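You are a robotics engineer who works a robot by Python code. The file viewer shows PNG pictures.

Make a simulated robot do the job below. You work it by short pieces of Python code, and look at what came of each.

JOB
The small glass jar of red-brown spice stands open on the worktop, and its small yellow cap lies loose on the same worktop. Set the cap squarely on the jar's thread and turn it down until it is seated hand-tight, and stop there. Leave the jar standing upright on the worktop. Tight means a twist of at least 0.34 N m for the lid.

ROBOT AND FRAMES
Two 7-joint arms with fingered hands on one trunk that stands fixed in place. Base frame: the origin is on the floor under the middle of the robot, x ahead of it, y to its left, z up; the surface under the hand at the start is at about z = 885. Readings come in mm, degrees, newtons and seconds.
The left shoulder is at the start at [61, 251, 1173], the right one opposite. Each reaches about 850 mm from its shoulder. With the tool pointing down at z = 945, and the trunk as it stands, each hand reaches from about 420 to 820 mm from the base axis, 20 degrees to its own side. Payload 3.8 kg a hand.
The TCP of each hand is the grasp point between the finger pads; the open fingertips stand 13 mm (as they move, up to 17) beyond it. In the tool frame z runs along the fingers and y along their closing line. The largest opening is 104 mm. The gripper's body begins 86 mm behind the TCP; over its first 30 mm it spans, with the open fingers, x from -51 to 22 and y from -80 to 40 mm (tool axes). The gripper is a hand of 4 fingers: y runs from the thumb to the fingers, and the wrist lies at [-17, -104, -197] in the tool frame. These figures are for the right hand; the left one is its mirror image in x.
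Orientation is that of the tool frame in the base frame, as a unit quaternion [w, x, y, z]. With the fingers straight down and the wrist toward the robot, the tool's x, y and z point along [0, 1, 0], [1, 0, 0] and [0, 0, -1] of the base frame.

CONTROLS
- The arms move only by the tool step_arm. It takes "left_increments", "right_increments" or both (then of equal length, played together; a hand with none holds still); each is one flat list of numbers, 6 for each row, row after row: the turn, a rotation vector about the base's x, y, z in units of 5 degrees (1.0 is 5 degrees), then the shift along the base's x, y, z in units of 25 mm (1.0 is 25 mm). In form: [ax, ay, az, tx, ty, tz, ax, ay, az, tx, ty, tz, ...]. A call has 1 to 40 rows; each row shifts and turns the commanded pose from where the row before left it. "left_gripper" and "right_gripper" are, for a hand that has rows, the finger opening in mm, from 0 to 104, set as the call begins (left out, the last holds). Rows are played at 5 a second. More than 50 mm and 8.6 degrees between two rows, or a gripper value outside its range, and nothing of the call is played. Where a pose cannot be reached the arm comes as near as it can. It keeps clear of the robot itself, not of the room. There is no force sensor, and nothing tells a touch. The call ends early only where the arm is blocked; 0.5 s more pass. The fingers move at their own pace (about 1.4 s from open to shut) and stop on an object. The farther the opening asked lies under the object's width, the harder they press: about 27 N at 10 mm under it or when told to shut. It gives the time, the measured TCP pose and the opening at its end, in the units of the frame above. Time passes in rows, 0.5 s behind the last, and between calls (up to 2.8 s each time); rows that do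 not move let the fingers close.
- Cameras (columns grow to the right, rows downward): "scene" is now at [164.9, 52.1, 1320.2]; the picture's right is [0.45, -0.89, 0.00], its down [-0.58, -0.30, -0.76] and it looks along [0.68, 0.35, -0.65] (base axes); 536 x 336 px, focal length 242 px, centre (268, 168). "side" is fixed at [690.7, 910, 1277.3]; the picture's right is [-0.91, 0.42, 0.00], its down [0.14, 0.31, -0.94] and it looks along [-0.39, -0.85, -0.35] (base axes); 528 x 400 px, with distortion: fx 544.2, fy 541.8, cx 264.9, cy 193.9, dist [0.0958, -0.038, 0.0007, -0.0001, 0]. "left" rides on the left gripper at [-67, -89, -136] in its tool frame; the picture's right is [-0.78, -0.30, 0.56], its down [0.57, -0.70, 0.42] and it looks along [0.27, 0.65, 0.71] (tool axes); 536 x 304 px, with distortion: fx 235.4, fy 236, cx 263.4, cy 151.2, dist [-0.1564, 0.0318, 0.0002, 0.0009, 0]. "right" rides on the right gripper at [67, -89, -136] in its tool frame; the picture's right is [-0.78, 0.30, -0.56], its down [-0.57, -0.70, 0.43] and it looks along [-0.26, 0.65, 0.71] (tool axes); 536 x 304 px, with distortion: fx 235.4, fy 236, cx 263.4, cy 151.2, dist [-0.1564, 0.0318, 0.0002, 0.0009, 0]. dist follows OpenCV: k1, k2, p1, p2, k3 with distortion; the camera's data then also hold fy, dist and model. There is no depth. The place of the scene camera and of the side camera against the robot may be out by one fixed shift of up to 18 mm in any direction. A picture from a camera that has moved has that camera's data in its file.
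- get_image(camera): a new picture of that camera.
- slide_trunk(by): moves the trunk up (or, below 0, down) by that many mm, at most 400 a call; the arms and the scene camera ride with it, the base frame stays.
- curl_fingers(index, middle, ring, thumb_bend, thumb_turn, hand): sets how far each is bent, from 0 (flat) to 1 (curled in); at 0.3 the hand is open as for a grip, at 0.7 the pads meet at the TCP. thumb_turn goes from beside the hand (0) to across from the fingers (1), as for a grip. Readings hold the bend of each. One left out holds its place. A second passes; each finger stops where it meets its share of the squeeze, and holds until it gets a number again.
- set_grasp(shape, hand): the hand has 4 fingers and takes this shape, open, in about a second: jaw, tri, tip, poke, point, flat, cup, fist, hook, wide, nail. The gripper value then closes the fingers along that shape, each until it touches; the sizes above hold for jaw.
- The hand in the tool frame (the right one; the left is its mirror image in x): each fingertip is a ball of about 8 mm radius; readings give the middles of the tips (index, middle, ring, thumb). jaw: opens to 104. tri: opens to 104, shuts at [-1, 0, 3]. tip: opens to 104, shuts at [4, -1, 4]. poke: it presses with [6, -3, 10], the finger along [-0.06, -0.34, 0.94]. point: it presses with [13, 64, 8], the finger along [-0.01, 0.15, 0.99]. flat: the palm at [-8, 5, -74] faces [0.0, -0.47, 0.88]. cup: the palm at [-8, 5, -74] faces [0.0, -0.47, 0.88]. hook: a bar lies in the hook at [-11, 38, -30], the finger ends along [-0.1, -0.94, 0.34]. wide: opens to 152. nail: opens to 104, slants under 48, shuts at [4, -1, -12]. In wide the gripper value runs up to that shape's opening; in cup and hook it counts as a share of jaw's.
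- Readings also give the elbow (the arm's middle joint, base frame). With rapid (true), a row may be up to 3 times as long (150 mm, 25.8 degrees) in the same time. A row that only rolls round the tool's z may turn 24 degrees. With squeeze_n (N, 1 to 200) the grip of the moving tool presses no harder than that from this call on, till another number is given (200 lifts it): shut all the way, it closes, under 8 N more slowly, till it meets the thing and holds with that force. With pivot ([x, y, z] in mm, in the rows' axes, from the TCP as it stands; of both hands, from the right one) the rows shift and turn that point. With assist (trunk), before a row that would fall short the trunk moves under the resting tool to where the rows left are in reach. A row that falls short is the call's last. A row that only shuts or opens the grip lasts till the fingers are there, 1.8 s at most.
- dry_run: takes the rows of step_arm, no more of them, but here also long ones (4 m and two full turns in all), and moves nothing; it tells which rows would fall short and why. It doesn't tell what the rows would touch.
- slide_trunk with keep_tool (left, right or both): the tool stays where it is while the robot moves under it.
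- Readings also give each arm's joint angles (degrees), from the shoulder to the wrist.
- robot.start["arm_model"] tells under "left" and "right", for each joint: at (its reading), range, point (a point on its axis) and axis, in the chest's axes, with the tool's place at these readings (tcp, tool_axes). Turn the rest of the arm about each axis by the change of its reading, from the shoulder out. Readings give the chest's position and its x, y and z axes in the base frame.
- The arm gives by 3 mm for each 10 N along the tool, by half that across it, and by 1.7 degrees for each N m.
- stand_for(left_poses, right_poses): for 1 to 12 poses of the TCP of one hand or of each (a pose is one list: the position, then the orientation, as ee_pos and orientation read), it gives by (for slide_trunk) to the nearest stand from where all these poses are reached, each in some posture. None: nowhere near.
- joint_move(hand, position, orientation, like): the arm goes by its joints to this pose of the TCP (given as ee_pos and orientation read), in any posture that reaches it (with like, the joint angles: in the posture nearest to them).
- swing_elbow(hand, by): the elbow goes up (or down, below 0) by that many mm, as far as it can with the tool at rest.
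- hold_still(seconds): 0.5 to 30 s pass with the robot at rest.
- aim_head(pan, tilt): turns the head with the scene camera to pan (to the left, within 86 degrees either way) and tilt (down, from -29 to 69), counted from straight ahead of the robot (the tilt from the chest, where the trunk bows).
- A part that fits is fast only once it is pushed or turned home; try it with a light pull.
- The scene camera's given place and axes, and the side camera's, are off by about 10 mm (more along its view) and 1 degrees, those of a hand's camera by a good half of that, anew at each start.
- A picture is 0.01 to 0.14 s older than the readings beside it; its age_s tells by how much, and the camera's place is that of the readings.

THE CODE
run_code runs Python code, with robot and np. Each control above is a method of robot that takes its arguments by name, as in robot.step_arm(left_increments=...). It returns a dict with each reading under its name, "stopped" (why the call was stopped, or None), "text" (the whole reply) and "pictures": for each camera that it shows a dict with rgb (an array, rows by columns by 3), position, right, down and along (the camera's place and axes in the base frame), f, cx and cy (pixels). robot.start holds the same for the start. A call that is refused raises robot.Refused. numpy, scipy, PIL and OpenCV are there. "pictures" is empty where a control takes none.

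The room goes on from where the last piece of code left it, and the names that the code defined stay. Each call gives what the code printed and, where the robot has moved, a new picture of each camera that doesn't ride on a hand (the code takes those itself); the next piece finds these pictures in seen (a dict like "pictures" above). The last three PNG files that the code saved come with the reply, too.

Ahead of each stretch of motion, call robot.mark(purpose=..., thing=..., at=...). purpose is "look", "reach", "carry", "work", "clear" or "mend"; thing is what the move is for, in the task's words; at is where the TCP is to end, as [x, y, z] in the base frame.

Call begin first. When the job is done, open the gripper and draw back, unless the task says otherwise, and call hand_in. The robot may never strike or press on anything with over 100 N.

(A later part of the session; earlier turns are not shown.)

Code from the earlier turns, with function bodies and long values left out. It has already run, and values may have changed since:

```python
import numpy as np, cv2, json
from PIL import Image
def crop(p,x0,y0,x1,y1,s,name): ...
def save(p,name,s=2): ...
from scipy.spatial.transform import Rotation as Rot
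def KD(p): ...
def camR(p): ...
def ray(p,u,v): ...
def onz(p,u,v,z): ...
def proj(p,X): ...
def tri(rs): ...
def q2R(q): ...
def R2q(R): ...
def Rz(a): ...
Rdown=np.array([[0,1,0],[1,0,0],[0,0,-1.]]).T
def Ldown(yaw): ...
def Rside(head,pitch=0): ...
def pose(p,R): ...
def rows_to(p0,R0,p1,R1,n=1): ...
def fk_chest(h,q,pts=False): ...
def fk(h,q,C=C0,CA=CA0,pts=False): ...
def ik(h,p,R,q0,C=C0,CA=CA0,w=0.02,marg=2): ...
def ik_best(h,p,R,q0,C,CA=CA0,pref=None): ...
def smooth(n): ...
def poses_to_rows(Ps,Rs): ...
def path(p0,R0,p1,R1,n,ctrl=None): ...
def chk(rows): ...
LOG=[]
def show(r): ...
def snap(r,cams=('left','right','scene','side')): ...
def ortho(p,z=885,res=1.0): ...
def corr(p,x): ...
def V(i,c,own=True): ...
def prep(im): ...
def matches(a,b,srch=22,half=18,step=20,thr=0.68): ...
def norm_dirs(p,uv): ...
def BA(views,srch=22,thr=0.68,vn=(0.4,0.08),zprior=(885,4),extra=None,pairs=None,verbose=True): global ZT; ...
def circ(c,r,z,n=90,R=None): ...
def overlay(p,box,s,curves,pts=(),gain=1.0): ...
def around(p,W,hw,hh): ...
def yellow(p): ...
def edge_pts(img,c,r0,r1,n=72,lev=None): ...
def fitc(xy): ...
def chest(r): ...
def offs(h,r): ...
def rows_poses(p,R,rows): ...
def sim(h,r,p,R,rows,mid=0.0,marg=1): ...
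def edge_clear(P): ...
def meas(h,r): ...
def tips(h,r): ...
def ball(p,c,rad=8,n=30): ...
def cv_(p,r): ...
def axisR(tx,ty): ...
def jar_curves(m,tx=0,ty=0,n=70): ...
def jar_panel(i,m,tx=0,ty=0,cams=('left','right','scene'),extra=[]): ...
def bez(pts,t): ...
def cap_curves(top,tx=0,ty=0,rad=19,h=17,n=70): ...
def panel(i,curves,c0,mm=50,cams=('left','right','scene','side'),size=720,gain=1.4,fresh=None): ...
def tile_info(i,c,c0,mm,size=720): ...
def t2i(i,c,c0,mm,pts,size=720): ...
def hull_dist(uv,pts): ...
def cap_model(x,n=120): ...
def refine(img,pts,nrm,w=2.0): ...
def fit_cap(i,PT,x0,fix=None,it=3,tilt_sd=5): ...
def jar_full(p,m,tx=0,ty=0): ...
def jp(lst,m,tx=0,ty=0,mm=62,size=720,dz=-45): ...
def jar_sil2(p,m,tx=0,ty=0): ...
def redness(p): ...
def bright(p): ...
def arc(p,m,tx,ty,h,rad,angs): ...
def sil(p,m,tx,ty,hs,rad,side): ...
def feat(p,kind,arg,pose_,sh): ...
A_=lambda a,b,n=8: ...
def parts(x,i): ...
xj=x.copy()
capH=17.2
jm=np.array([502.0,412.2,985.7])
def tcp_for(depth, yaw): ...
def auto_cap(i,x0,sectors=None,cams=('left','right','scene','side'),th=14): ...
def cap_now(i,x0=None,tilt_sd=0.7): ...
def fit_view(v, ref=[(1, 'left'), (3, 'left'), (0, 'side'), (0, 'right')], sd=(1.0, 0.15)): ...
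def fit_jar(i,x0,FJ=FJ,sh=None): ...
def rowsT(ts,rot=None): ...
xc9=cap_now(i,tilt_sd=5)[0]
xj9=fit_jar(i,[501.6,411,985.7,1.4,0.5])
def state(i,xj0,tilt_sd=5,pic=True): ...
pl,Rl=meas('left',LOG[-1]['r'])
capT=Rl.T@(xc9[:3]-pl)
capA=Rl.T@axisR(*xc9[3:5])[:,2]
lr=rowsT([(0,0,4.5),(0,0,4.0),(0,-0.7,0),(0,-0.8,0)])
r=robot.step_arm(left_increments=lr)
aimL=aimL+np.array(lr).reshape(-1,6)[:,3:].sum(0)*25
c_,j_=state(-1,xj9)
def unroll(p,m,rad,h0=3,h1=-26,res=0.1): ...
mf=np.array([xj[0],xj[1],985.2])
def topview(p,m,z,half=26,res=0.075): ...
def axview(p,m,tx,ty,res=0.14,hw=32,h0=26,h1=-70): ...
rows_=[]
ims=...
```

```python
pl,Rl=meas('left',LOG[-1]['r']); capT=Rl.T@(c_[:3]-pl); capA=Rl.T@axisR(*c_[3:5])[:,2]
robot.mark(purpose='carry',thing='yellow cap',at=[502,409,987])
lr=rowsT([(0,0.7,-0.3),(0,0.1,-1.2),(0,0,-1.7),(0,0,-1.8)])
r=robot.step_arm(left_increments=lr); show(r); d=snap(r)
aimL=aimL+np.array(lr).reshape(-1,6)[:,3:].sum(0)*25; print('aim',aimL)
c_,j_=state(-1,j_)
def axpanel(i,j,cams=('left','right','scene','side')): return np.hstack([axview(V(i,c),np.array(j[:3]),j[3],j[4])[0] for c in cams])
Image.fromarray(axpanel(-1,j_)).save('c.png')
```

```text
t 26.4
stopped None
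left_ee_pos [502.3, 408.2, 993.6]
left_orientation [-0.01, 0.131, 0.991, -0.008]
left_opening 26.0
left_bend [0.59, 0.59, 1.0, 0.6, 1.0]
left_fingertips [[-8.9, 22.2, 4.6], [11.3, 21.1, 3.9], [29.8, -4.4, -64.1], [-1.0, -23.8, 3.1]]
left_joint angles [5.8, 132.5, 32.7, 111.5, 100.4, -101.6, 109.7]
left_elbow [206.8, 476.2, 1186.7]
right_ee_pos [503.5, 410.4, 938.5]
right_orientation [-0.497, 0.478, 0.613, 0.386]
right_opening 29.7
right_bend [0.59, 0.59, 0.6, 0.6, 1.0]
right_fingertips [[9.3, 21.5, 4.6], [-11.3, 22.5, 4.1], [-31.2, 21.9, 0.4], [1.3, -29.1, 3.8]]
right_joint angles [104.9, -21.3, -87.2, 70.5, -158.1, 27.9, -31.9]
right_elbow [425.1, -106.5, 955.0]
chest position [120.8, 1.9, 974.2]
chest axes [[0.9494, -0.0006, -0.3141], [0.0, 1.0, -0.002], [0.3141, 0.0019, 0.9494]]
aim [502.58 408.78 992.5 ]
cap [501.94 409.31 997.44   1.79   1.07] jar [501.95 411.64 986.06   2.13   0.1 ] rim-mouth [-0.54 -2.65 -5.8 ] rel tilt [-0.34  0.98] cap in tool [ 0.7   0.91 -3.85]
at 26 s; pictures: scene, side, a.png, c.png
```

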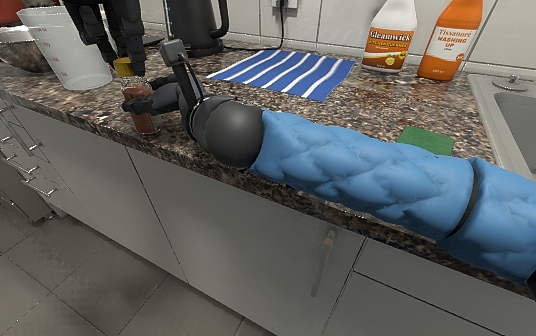

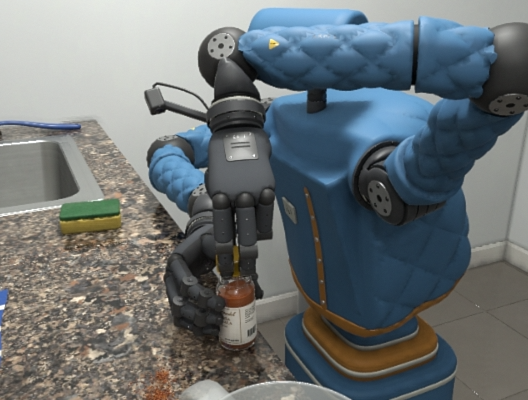

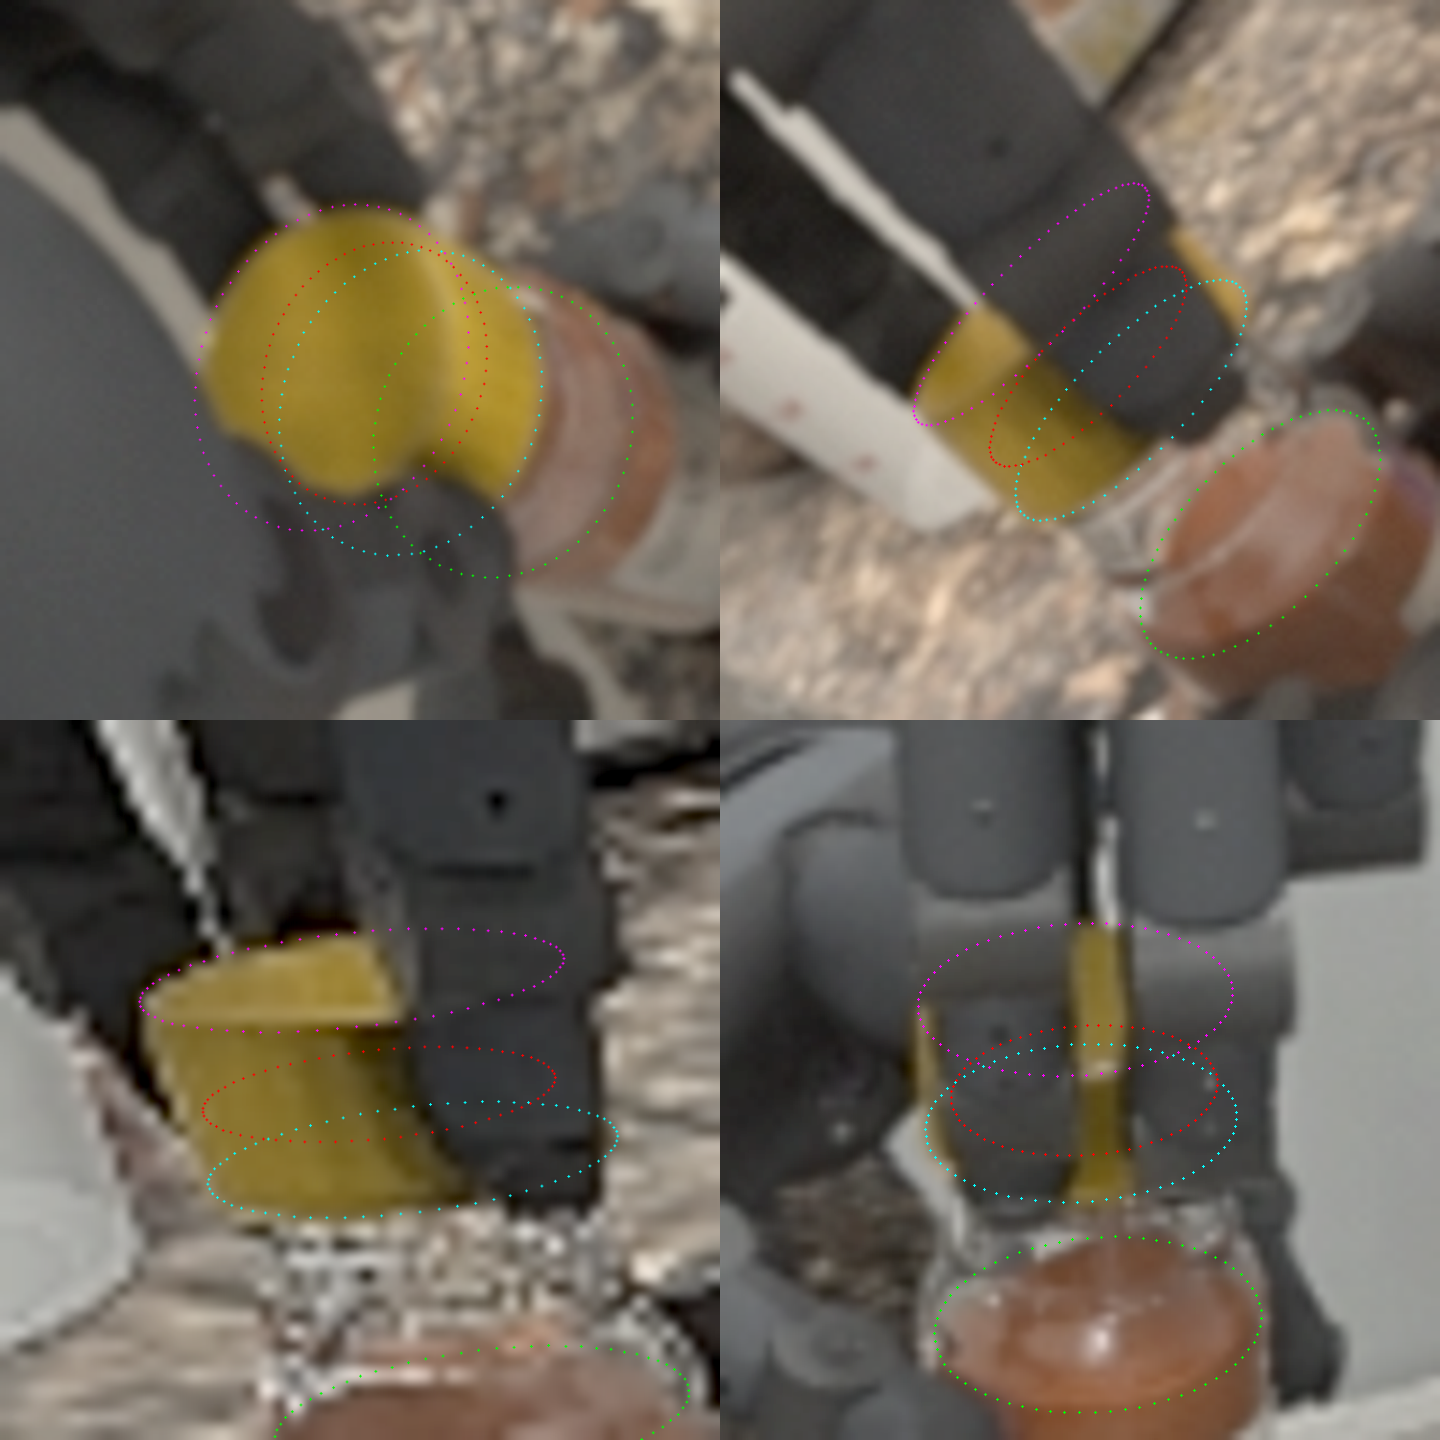

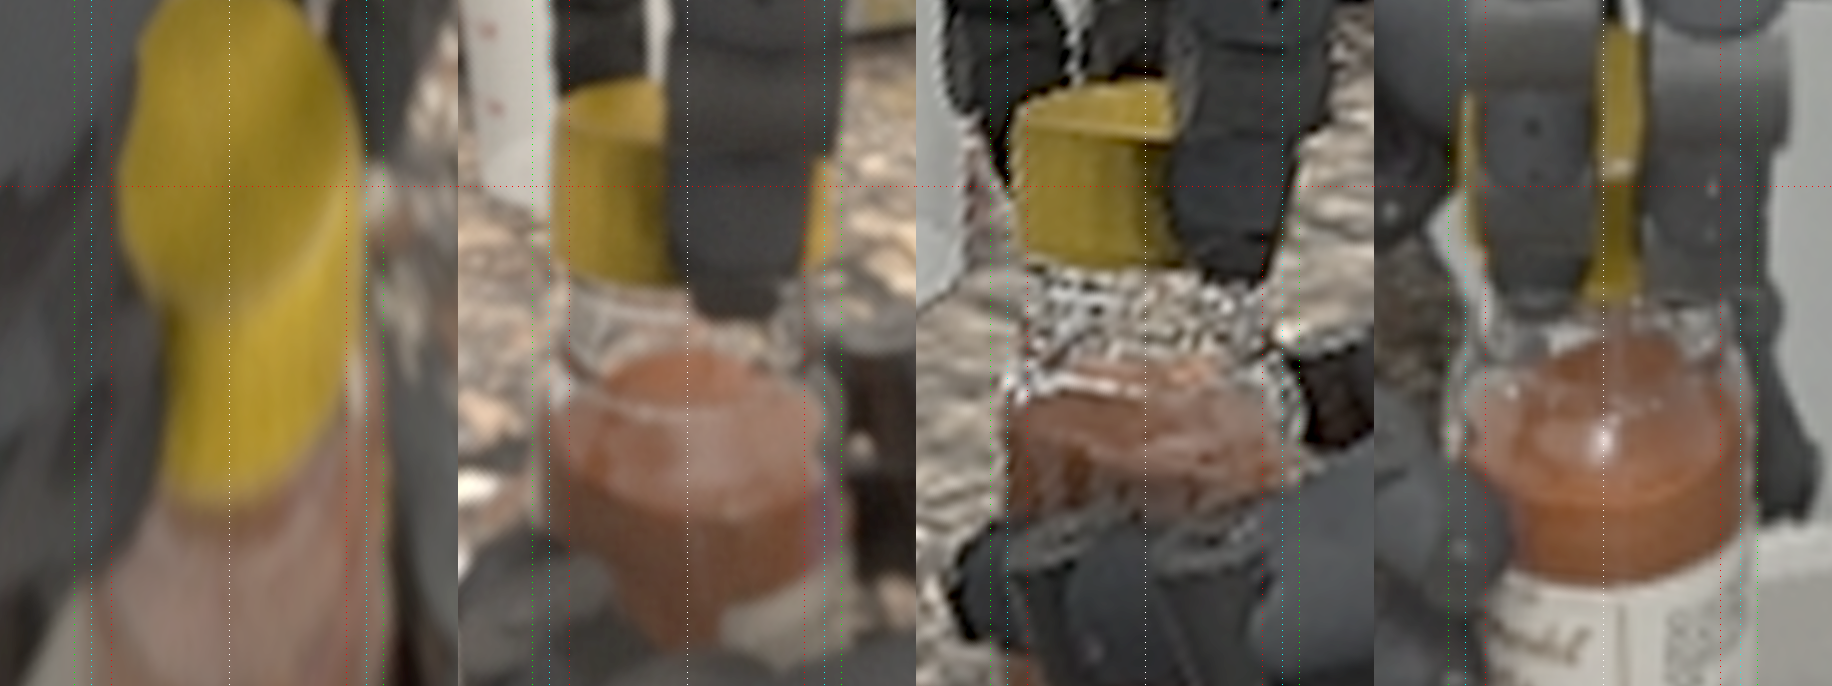

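```python
pl,Rl=meas('left',LOG[-1]['r']); capT=Rl.T@(c_[:3]-pl); capA=Rl.T@axisR(*c_[3:5])[:,2]
lr=rowsT([(0,0.3,-1.5),(-0.1,0.2,-2.0),(-0.1,0,-1.8),(0,0,-1.2)])
r=robot.step_arm(left_increments=lr); show(r); d=snap(r)
aimL=aimL+np.array(lr).reshape(-1,6)[:,3:].sum(0)*25; print('aim',aimL)
c_,j_=state(-1,j_)
Image.fromarray(axpanel(-1,j_)).save('c.png')
```

```text
t 27.6
stopped None
left_ee_pos [502.1, 409.7, 987.4]
left_orientation [-0.01, 0.13, 0.991, -0.004]
left_opening 26.0
left_bend [0.59, 0.6, 1.0, 0.6, 1.0]
left_fingertips [[-8.9, 22.2, 4.6], [11.5, 21.7, 2.6], [29.8, -4.4, -64.1], [-1.0, -23.8, 3.1]]
left_joint angles [5.7, 132.2, 32.2, 112.4, 99.8, -101.1, 110.4]
left_elbow [208.0, 480.0, 1184.6]
right_ee_pos [503.6, 410.0, 938.4]
right_orientation [-0.497, 0.478, 0.613, 0.386]
right_opening 29.8
right_bend [0.59, 0.59, 0.6, 0.6, 1.0]
right_fingertips [[9.3, 21.5, 4.6], [-11.3, 22.5, 4.1], [-31.2, 21.9, 0.4], [1.3, -29.1, 3.8]]
right_joint angles [105.0, -21.3, -87.2, 70.6, -158.0, 27.9, -31.9]
right_elbow [425.1, -106.5, 955.0]
chest position [120.8, 1.9, 974.2]
chest axes [[0.9494, -0.0006, -0.3141], [0.0, 1.0, -0.0019], [0.3141, 0.0018, 0.9494]]
aim [502.38 409.28 986.  ]
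cap [502.02 410.15 991.31   2.11  -1.03] jar [501.81 411.96 986.01   1.91   0.9 ] rim-mouth [ -0.42  -1.5  -11.89] rel tilt [ 0.2  -1.92] cap in tool [ 0.27  0.38 -3.91]
at 28 s; pictures: scene, side, a.png, c.png
```

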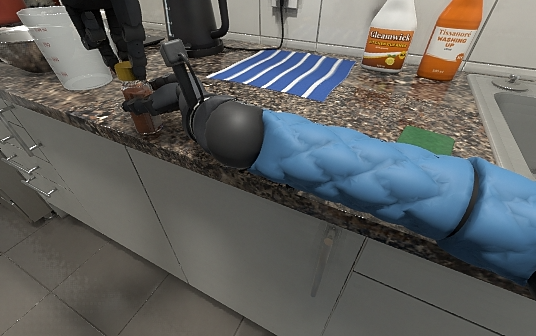

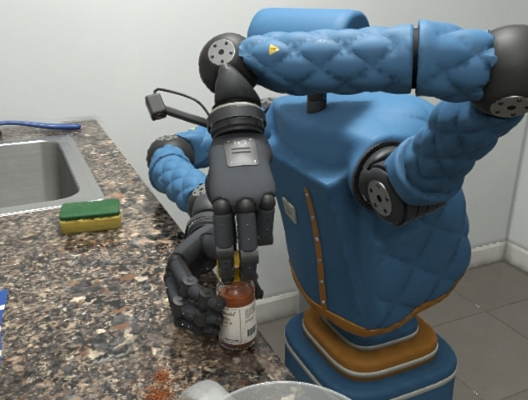

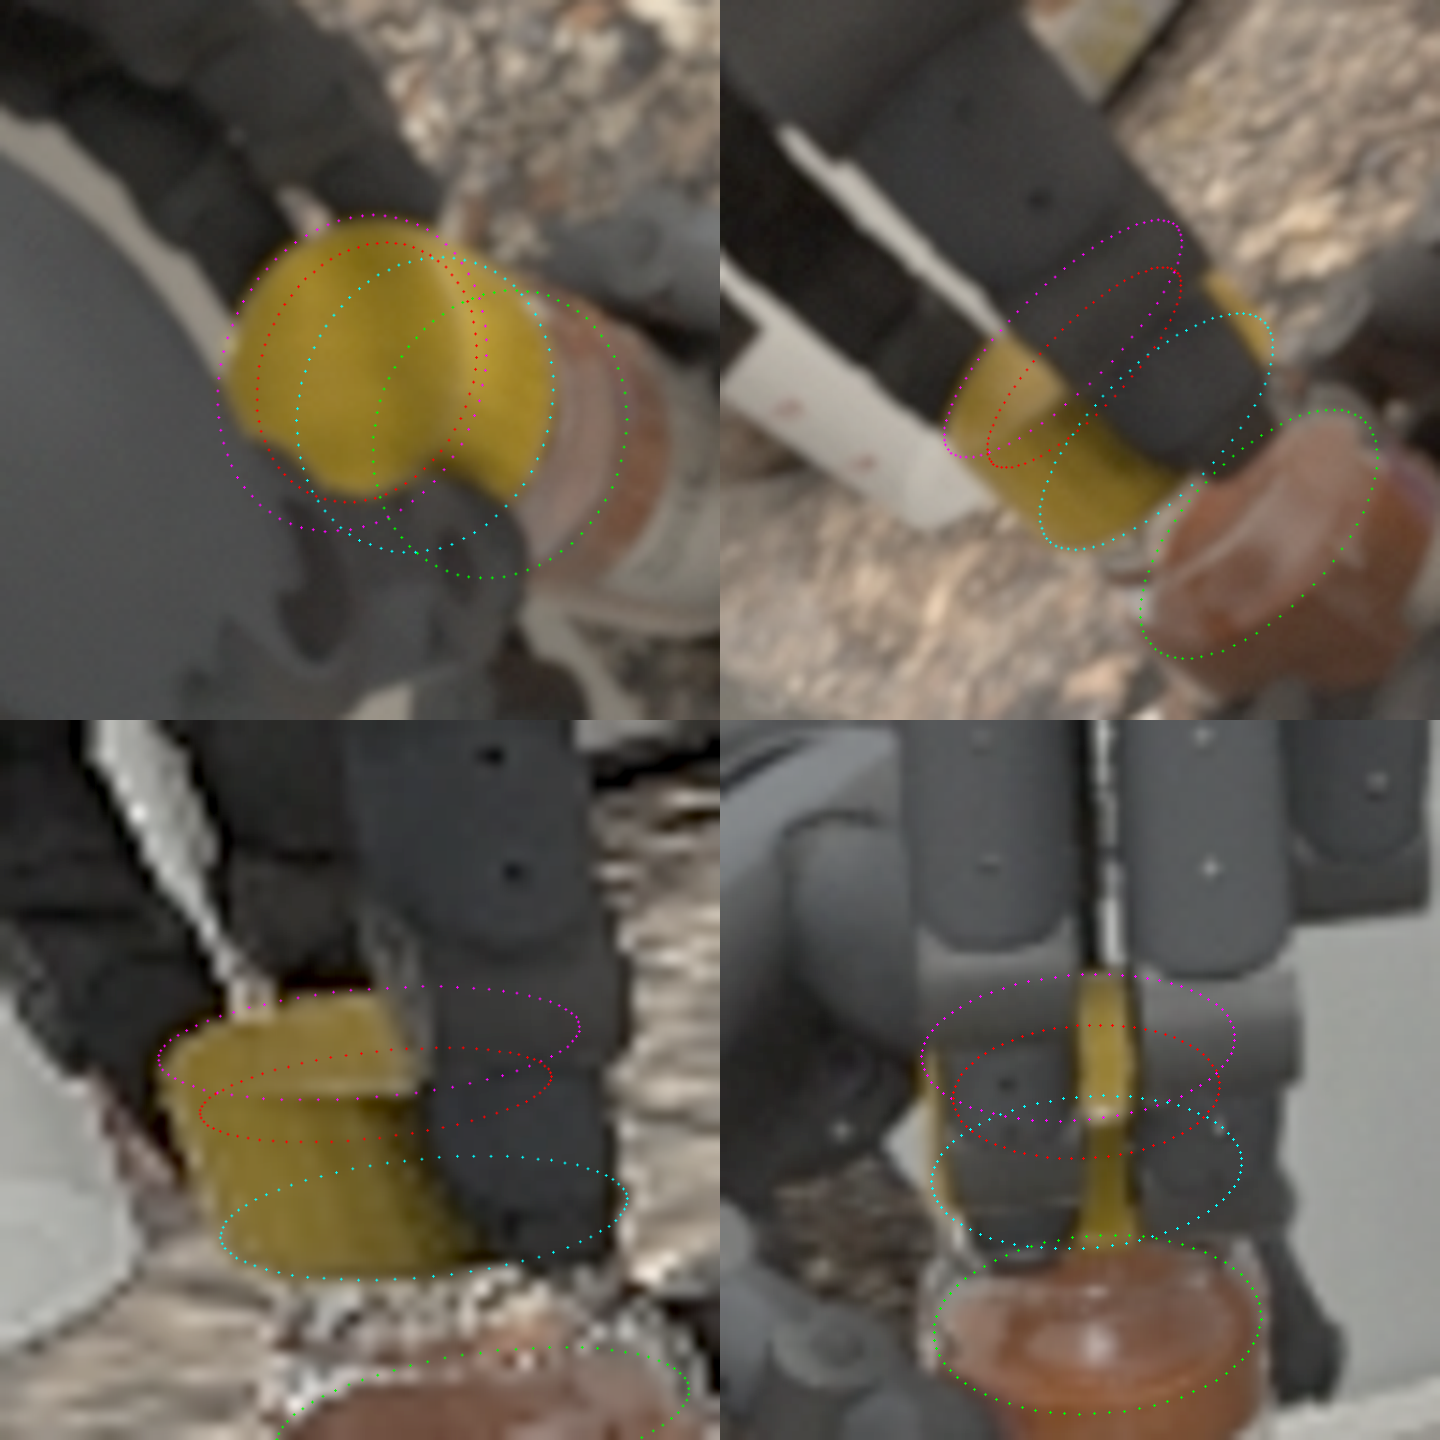

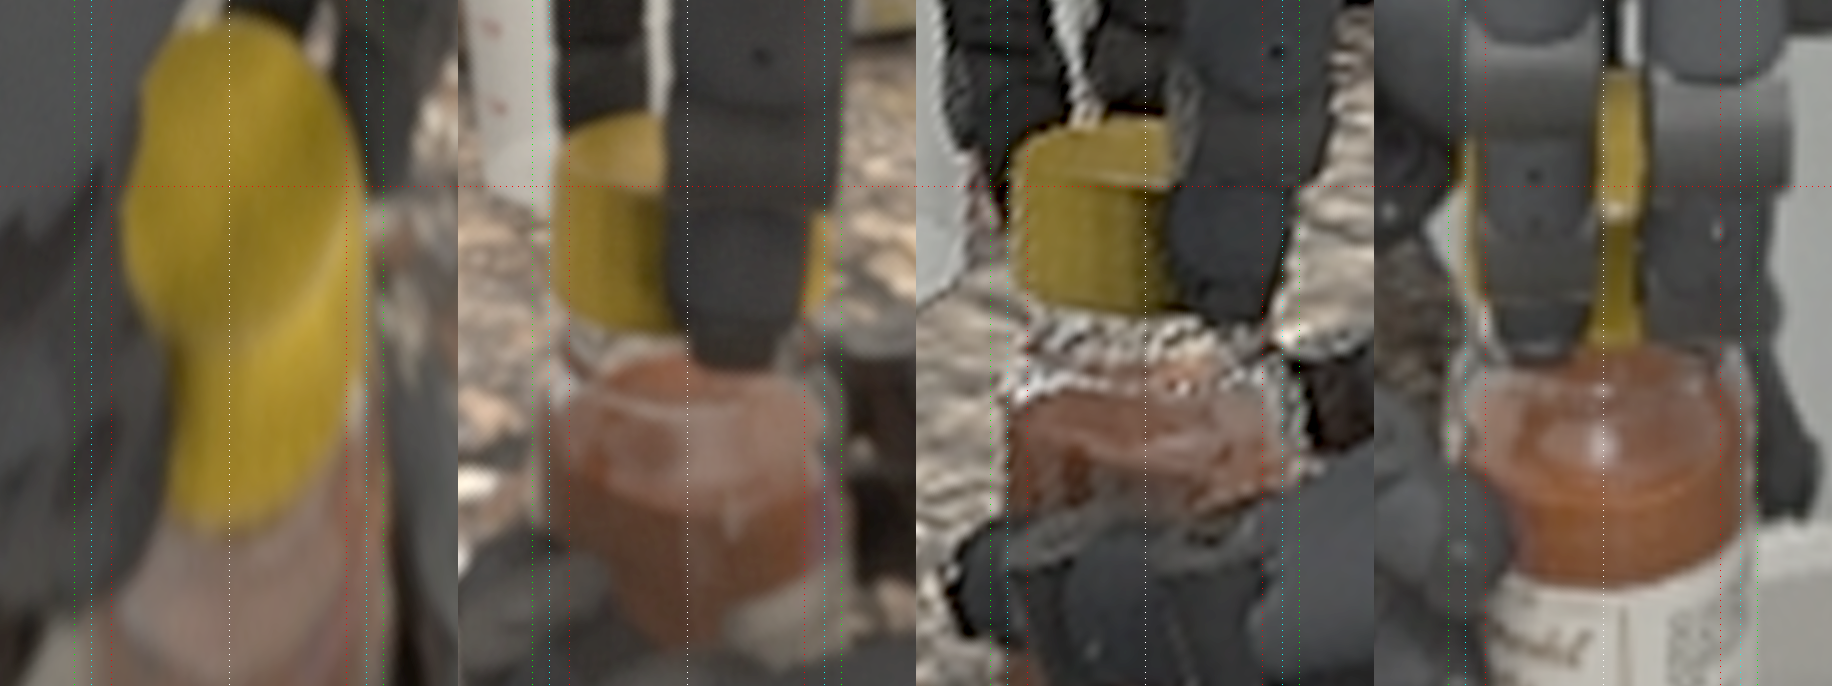

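```python
pl,Rl=meas('left',LOG[-1]['r']); capT=Rl.T@(c_[:3]-pl); capA=Rl.T@axisR(*c_[3:5])[:,2]
AX=axisR(1.6,0.0)[:,2]
def turn_rows(steps,dz):
    return rowsT([-AX*d for d in dz],[-AX*s for s in steps])
steps=[0,6,11]+[15]*11+[9,4]; print(sum(steps))
dz=[1.3]+[0.4+6*3.3/360]+[s*3.3/360 for s in steps[2:]]
lr=turn_rows(steps,dz)
t=robot.dry_run(left_increments=lr)['text'];print(t)
aimR=Rl.copy()
def apply_aim(rows):
    global aimL,aimR
    aimL,aimR=rows_poses(aimL,aimR,rows)[-1]
def yaw_of(R): 
    M=R@Rdown.T; return np.degrees(np.arctan2(M[1,0]-M[0,1],M[0,0]+M[1,1]))
if 'every row' in t:
    robot.mark(purpose='work',thing='yellow cap',at=[502,409.5,984])
    r=robot.step_arm(left_increments=lr,left_gripper=0,squeeze_n=16); show(r); d=snap(r); apply_aim(lr)
    print('aim',aimL,yaw_of(aimR),'meas yaw',yaw_of(meas('left',r)[1]))
    save(d['left'],'b.png',2); save(d['right'],'c.png',2)
    c_,j_=state(-1,j_)
```

```text
195
every row is in reach
left fingertips at the last pose, as now bent (base frame): [[483.0, 395.0, 980.0], [501.0, 385.0, 980.0], [532.0, 397.0, 1047.0], [513.0, 431.0, 980.0]]
t 31.2
stopped None
left_ee_pos [501.4, 410.0, 984.6]
left_orientation [-0.001, 0.965, -0.26, -0.017]
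left_opening 28.6
left_bend [0.6, 0.6, 1.0, 0.58, 1.0]
left_fingertips [[-9.7, 20.8, 5.1], [11.5, 21.5, 2.8], [29.8, -4.4, -64.1], [-0.5, -25.0, 3.1]]
left_joint angles [-21.9, 124.6, 49.9, 71.3, 150.7, -113.7, -99.0]
left_elbow [278.5, 504.5, 1113.4]
right_ee_pos [504.1, 408.6, 938.5]
right_orientation [-0.496, 0.48, 0.612, 0.388]
right_opening 29.7
right_bend [0.58, 0.59, 0.6, 0.6, 1.0]
right_fingertips [[9.4, 22.6, 3.8], [-11.3, 22.5, 4.1], [-30.7, 20.5, -0.2], [1.3, -29.1, 3.8]]
right_joint angles [105.0, -21.2, -87.2, 70.6, -157.9, 28.1, -31.8]
right_elbow [425.1, -106.5, 955.0]
chest position [120.8, 1.8, 974.3]
chest axes [[0.9494, -0.0006, -0.3141], [0.0, 1.0, -0.0018], [0.3141, 0.0017, 0.9494]]
aim [502.29 409.28 982.52] -119.95669201128689 meas yaw -120.15826794992228
cap [503.16 407.81 988.23   4.41  -0.14] jar [504.1  410.49 986.13   3.32  -0.07] rim-mouth [ -2.26  -2.63 -15.04] rel tilt [ 1.09 -0.07] cap in tool [ 2.5   1.04 -3.71]
at 31 s; pictures: scene, side, b.png, c.png, a.png
```

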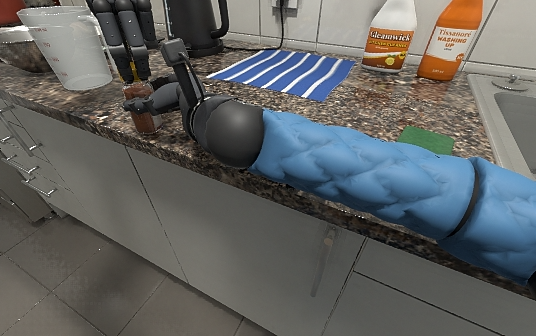

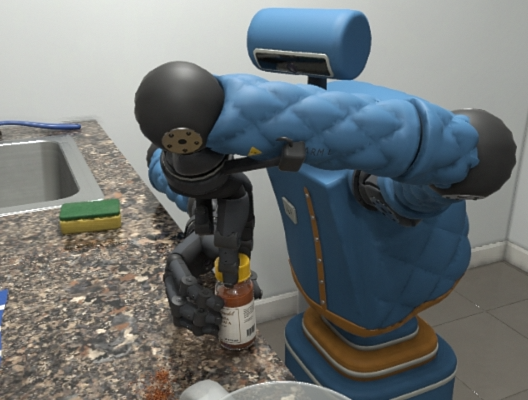

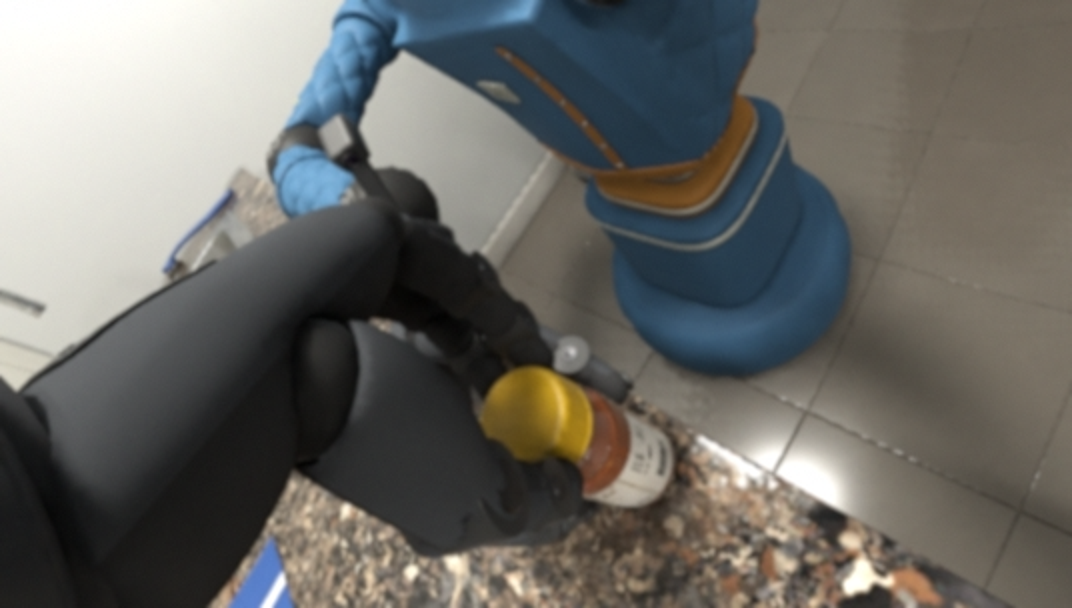

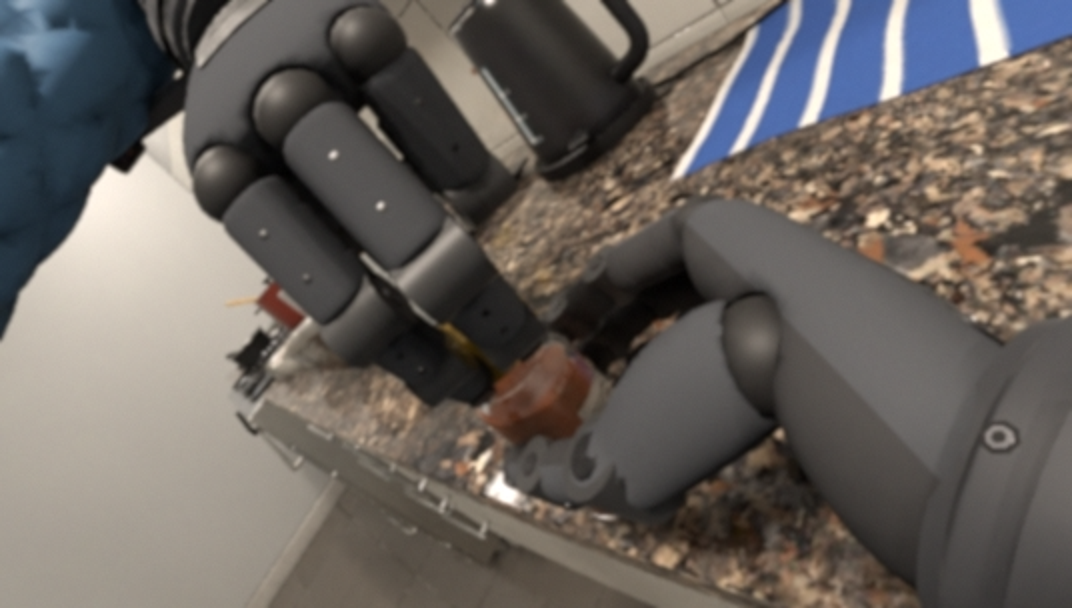

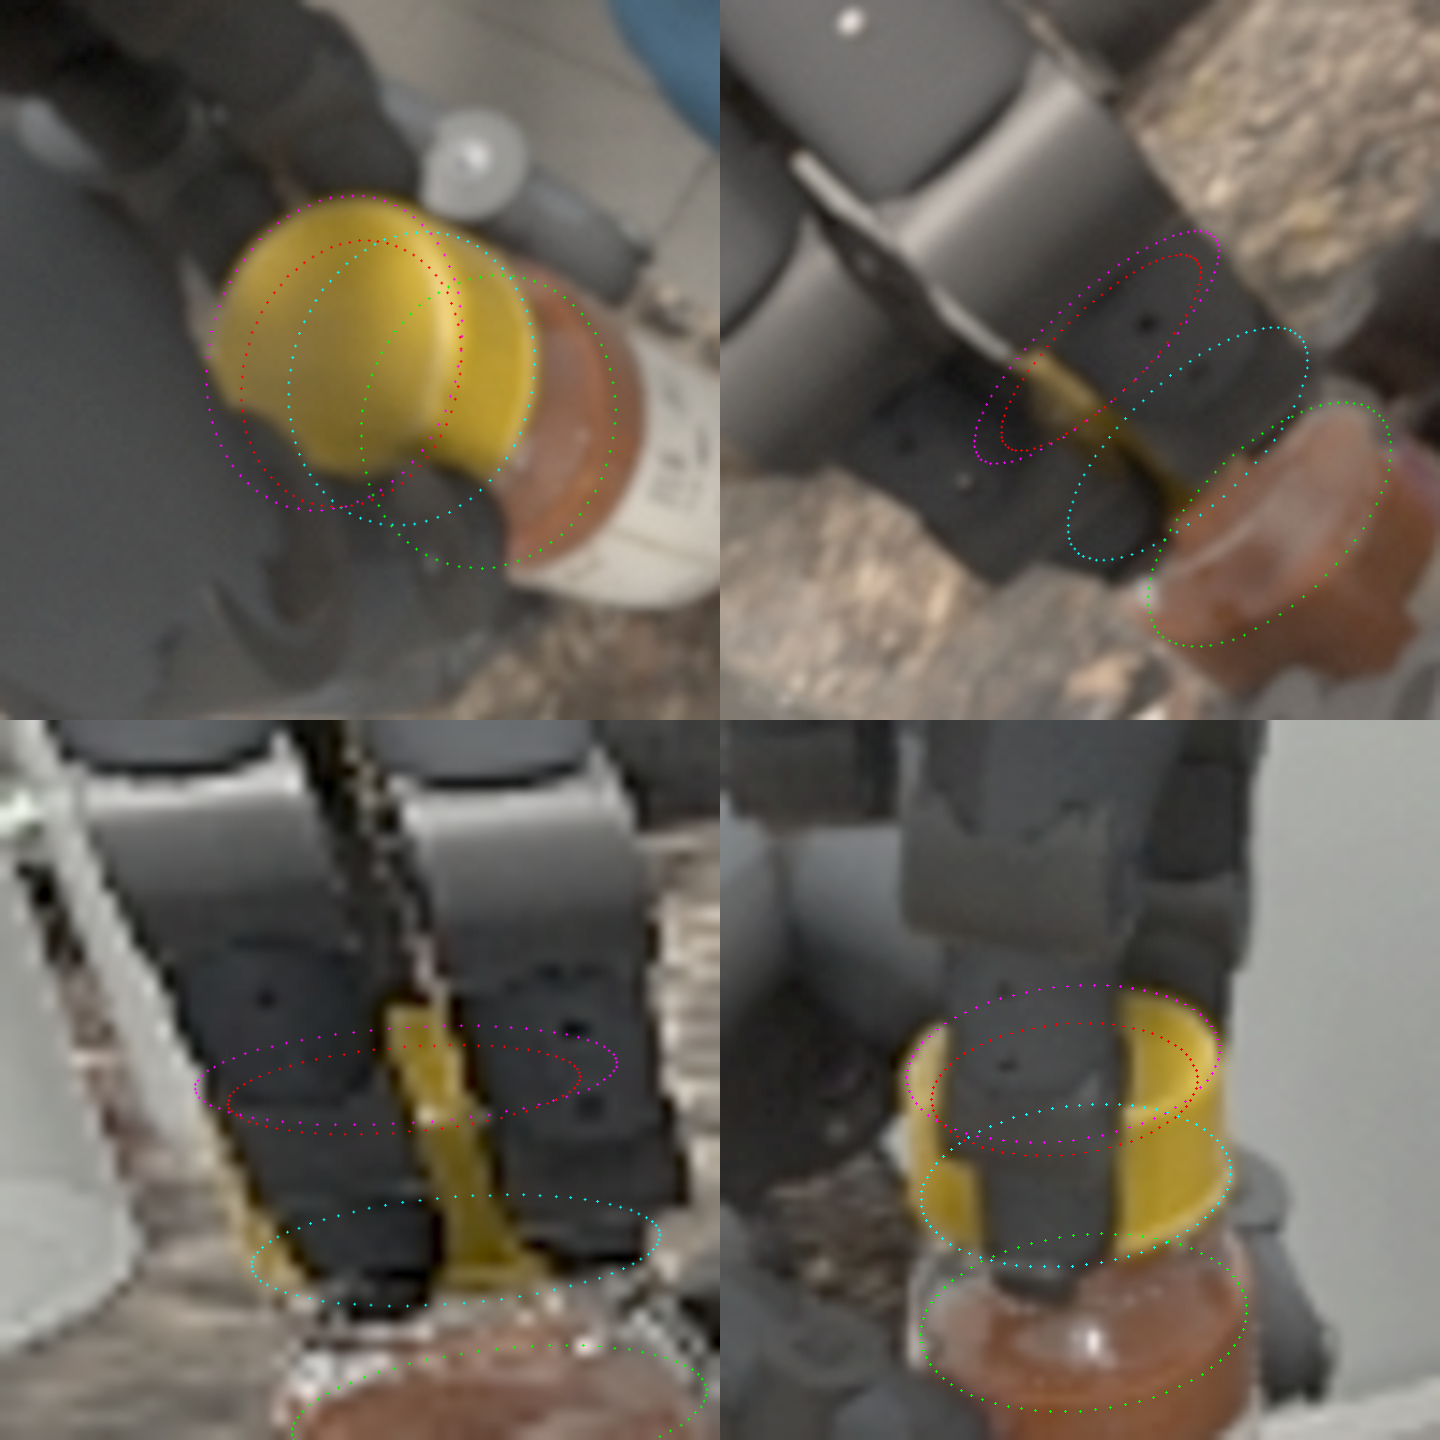

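```python
def rdef(i,ref=7):
    i=i%len(LOG)
    a,b=V(ref,'right'),V(i,'right'); ra,rb=LOG[ref]['r'],LOG[i]['r']
    dR=camR(b)@camR(a).T; rv=Rot.from_matrix(dR).as_rotvec(degrees=True)
    tcp=np.array(ra['right_ee_pos']); dt=b['position']+dR@(tcp-a['position'])-tcp
    rv2=Rot.from_matrix(camR(LOG[i]['right'])@camR(LOG[ref]['right']).T).as_rotvec(degrees=True)
    return rv,dt,rv2
for i in range(6,len(LOG)): print(i,*rdef(i))
def label_unroll(i,j,res=0.2):
    p=V(i,'side');m=np.array(j[:3]);R=axisR(j[3],j[4]);a=R[:,2];v=p['position']-m;v=v-a*(v@a);v/=np.linalg.norm(v);w=np.cross(a,v)
    an=np.radians(np.arange(-70,70,0.5));h=np.arange(-36,-96,-res);A,H=np.meshgrid(an,h)
    W=m+H[...,None]*a+21.4*(np.cos(A)[...,None]*v+np.sin(A)[...,None]*w)
    uv=proj(p,W.reshape(-1,3)).astype(np.float32).reshape(A.shape+(2,))
    return cv2.remap(p['rgb'],uv[...,0],uv[...,1],cv2.INTER_CUBIC)
Image.fromarray(np.hstack([overlay(V(i,'side'),(205,245,270,355),7,[],gain=1.2) for i in (6,11,12,13)])).save('a.png')
```

```text
6 [0.01 0.01 0.01] [-0.01 -0.05  0.  ] [0. 0. 0.]
7 [0. 0. 0.] [ 0. -0.  0.] [0. 0. 0.]
8 [ 0.06 -0.06 -0.03] [-0.13 -0.6   0.05] [-0.06 -0.08  0.04]
9 [ 0.06 -0.07 -0.05] [ 0.   -0.94  0.25] [-0.06 -0.08  0.03]
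10 [ 0.04 -0.05  0.03] [-0.23  0.03  0.01] [-0.09 -0.13  0.04]
11 [ 0.05 -0.04  0.05] [-0.39  0.13 -0.04] [-0.1  -0.13  0.05]
12 [ 0.   -0.    0.04] [-0.37 -0.23 -0.14] [-0.15 -0.09  0.04]
13 [-0.02  0.11 -0.11] [ 0.4  -0.61  0.05] [-0.08  0.07 -0.05]
at 31 s; pictures: a.png
```

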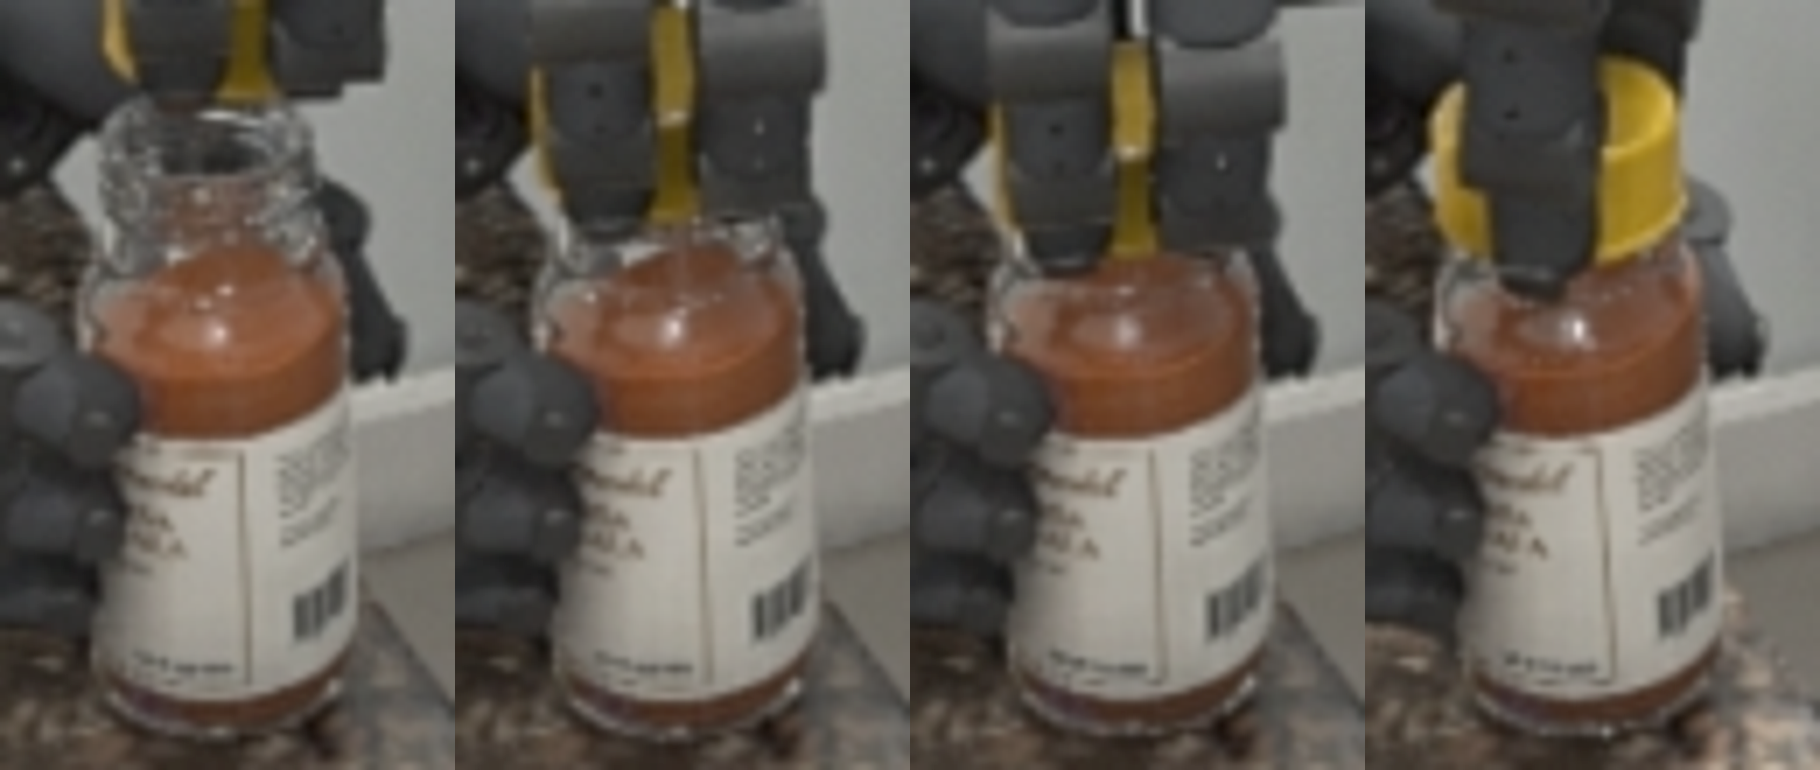

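```python
steps=[0,-6,-16]+[-22]*6+[-18,-8]; print(sum(steps))
lr=turn_rows(steps,[-1.5,-0.8]+[0]*(len(steps)-2))
t=robot.dry_run(left_increments=lr+turn_rows([15]*12,[0.2]*12))['text'];print(t)
if 'every row' in t:
    robot.mark(purpose='work',thing='yellow cap',at=[502.3,409.3,985])
    r=robot.step_arm(left_increments=lr,left_gripper=48); apply_aim(lr); show(r); d=snap(r)
    print('aim',aimL,yaw_of(aimR),'meas yaw',yaw_of(meas('left',r)[1]))
    c_,j_=state(-1,j_); print(rdef(-1))
```

```text
-180
every row is in reach
left fingertips at the last pose, as now bent (base frame): [[484.0, 396.0, 980.0], [501.0, 386.0, 980.0], [532.0, 397.0, 1046.0], [515.0, 431.0, 980.0]]
t 33.9
stopped None
left_ee_pos [500.6, 409.7, 985.7]
left_orientation [-0.009, 0.258, 0.966, -0.009]
left_opening 48.4
left_bend [0.52, 0.52, 0.95, 0.5, 1.0]
left_fingertips [[-9.9, 31.8, 3.9], [10.5, 31.5, 4.4], [30.1, -6.8, -53.8], [-0.1, -33.3, 2.9]]
left_joint angles [10.5, 127.4, 30.7, 116.2, 96.3, -95.5, 97.2]
left_elbow [188.7, 499.6, 1170.2]
right_ee_pos [503.9, 409.3, 939.7]
right_orientation [-0.497, 0.478, 0.613, 0.387]
right_opening 29.2
right_bend [0.58, 0.59, 0.59, 0.6, 1.0]
right_fingertips [[9.4, 22.6, 3.8], [-10.8, 22.9, 3.7], [-30.5, 22.7, -0.1], [0.3, -29.1, 2.5]]
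right_joint angles [105.2, -21.4, -87.2, 70.6, -157.8, 28.0, -31.9]
right_elbow [425.1, -106.5, 955.0]
chest position [120.9, 2.2, 973.4]
chest axes [[0.9491, -0.0006, -0.3149], [0.0, 1.0, -0.002], [0.3149, 0.0019, 0.9491]]
aim [502.35 409.28 984.82] 60.05446787565661 meas yaw 60.09287049362101
cap [502.04 410.85 989.01   1.06   0.05] jar [502.34 411.94 985.7    2.41   0.73] rim-mouth [ -0.62  -1.11 -13.88] rel tilt [-1.35 -0.69] cap in tool [-0.63  1.64 -3.36]
(array([-0.03, -0.02, -0.01]), array([-0.32,  0.33, -0.12]), array([-0.05, -0.08, -0.  ]))
at 34 s; pictures: scene, side, a.png
```

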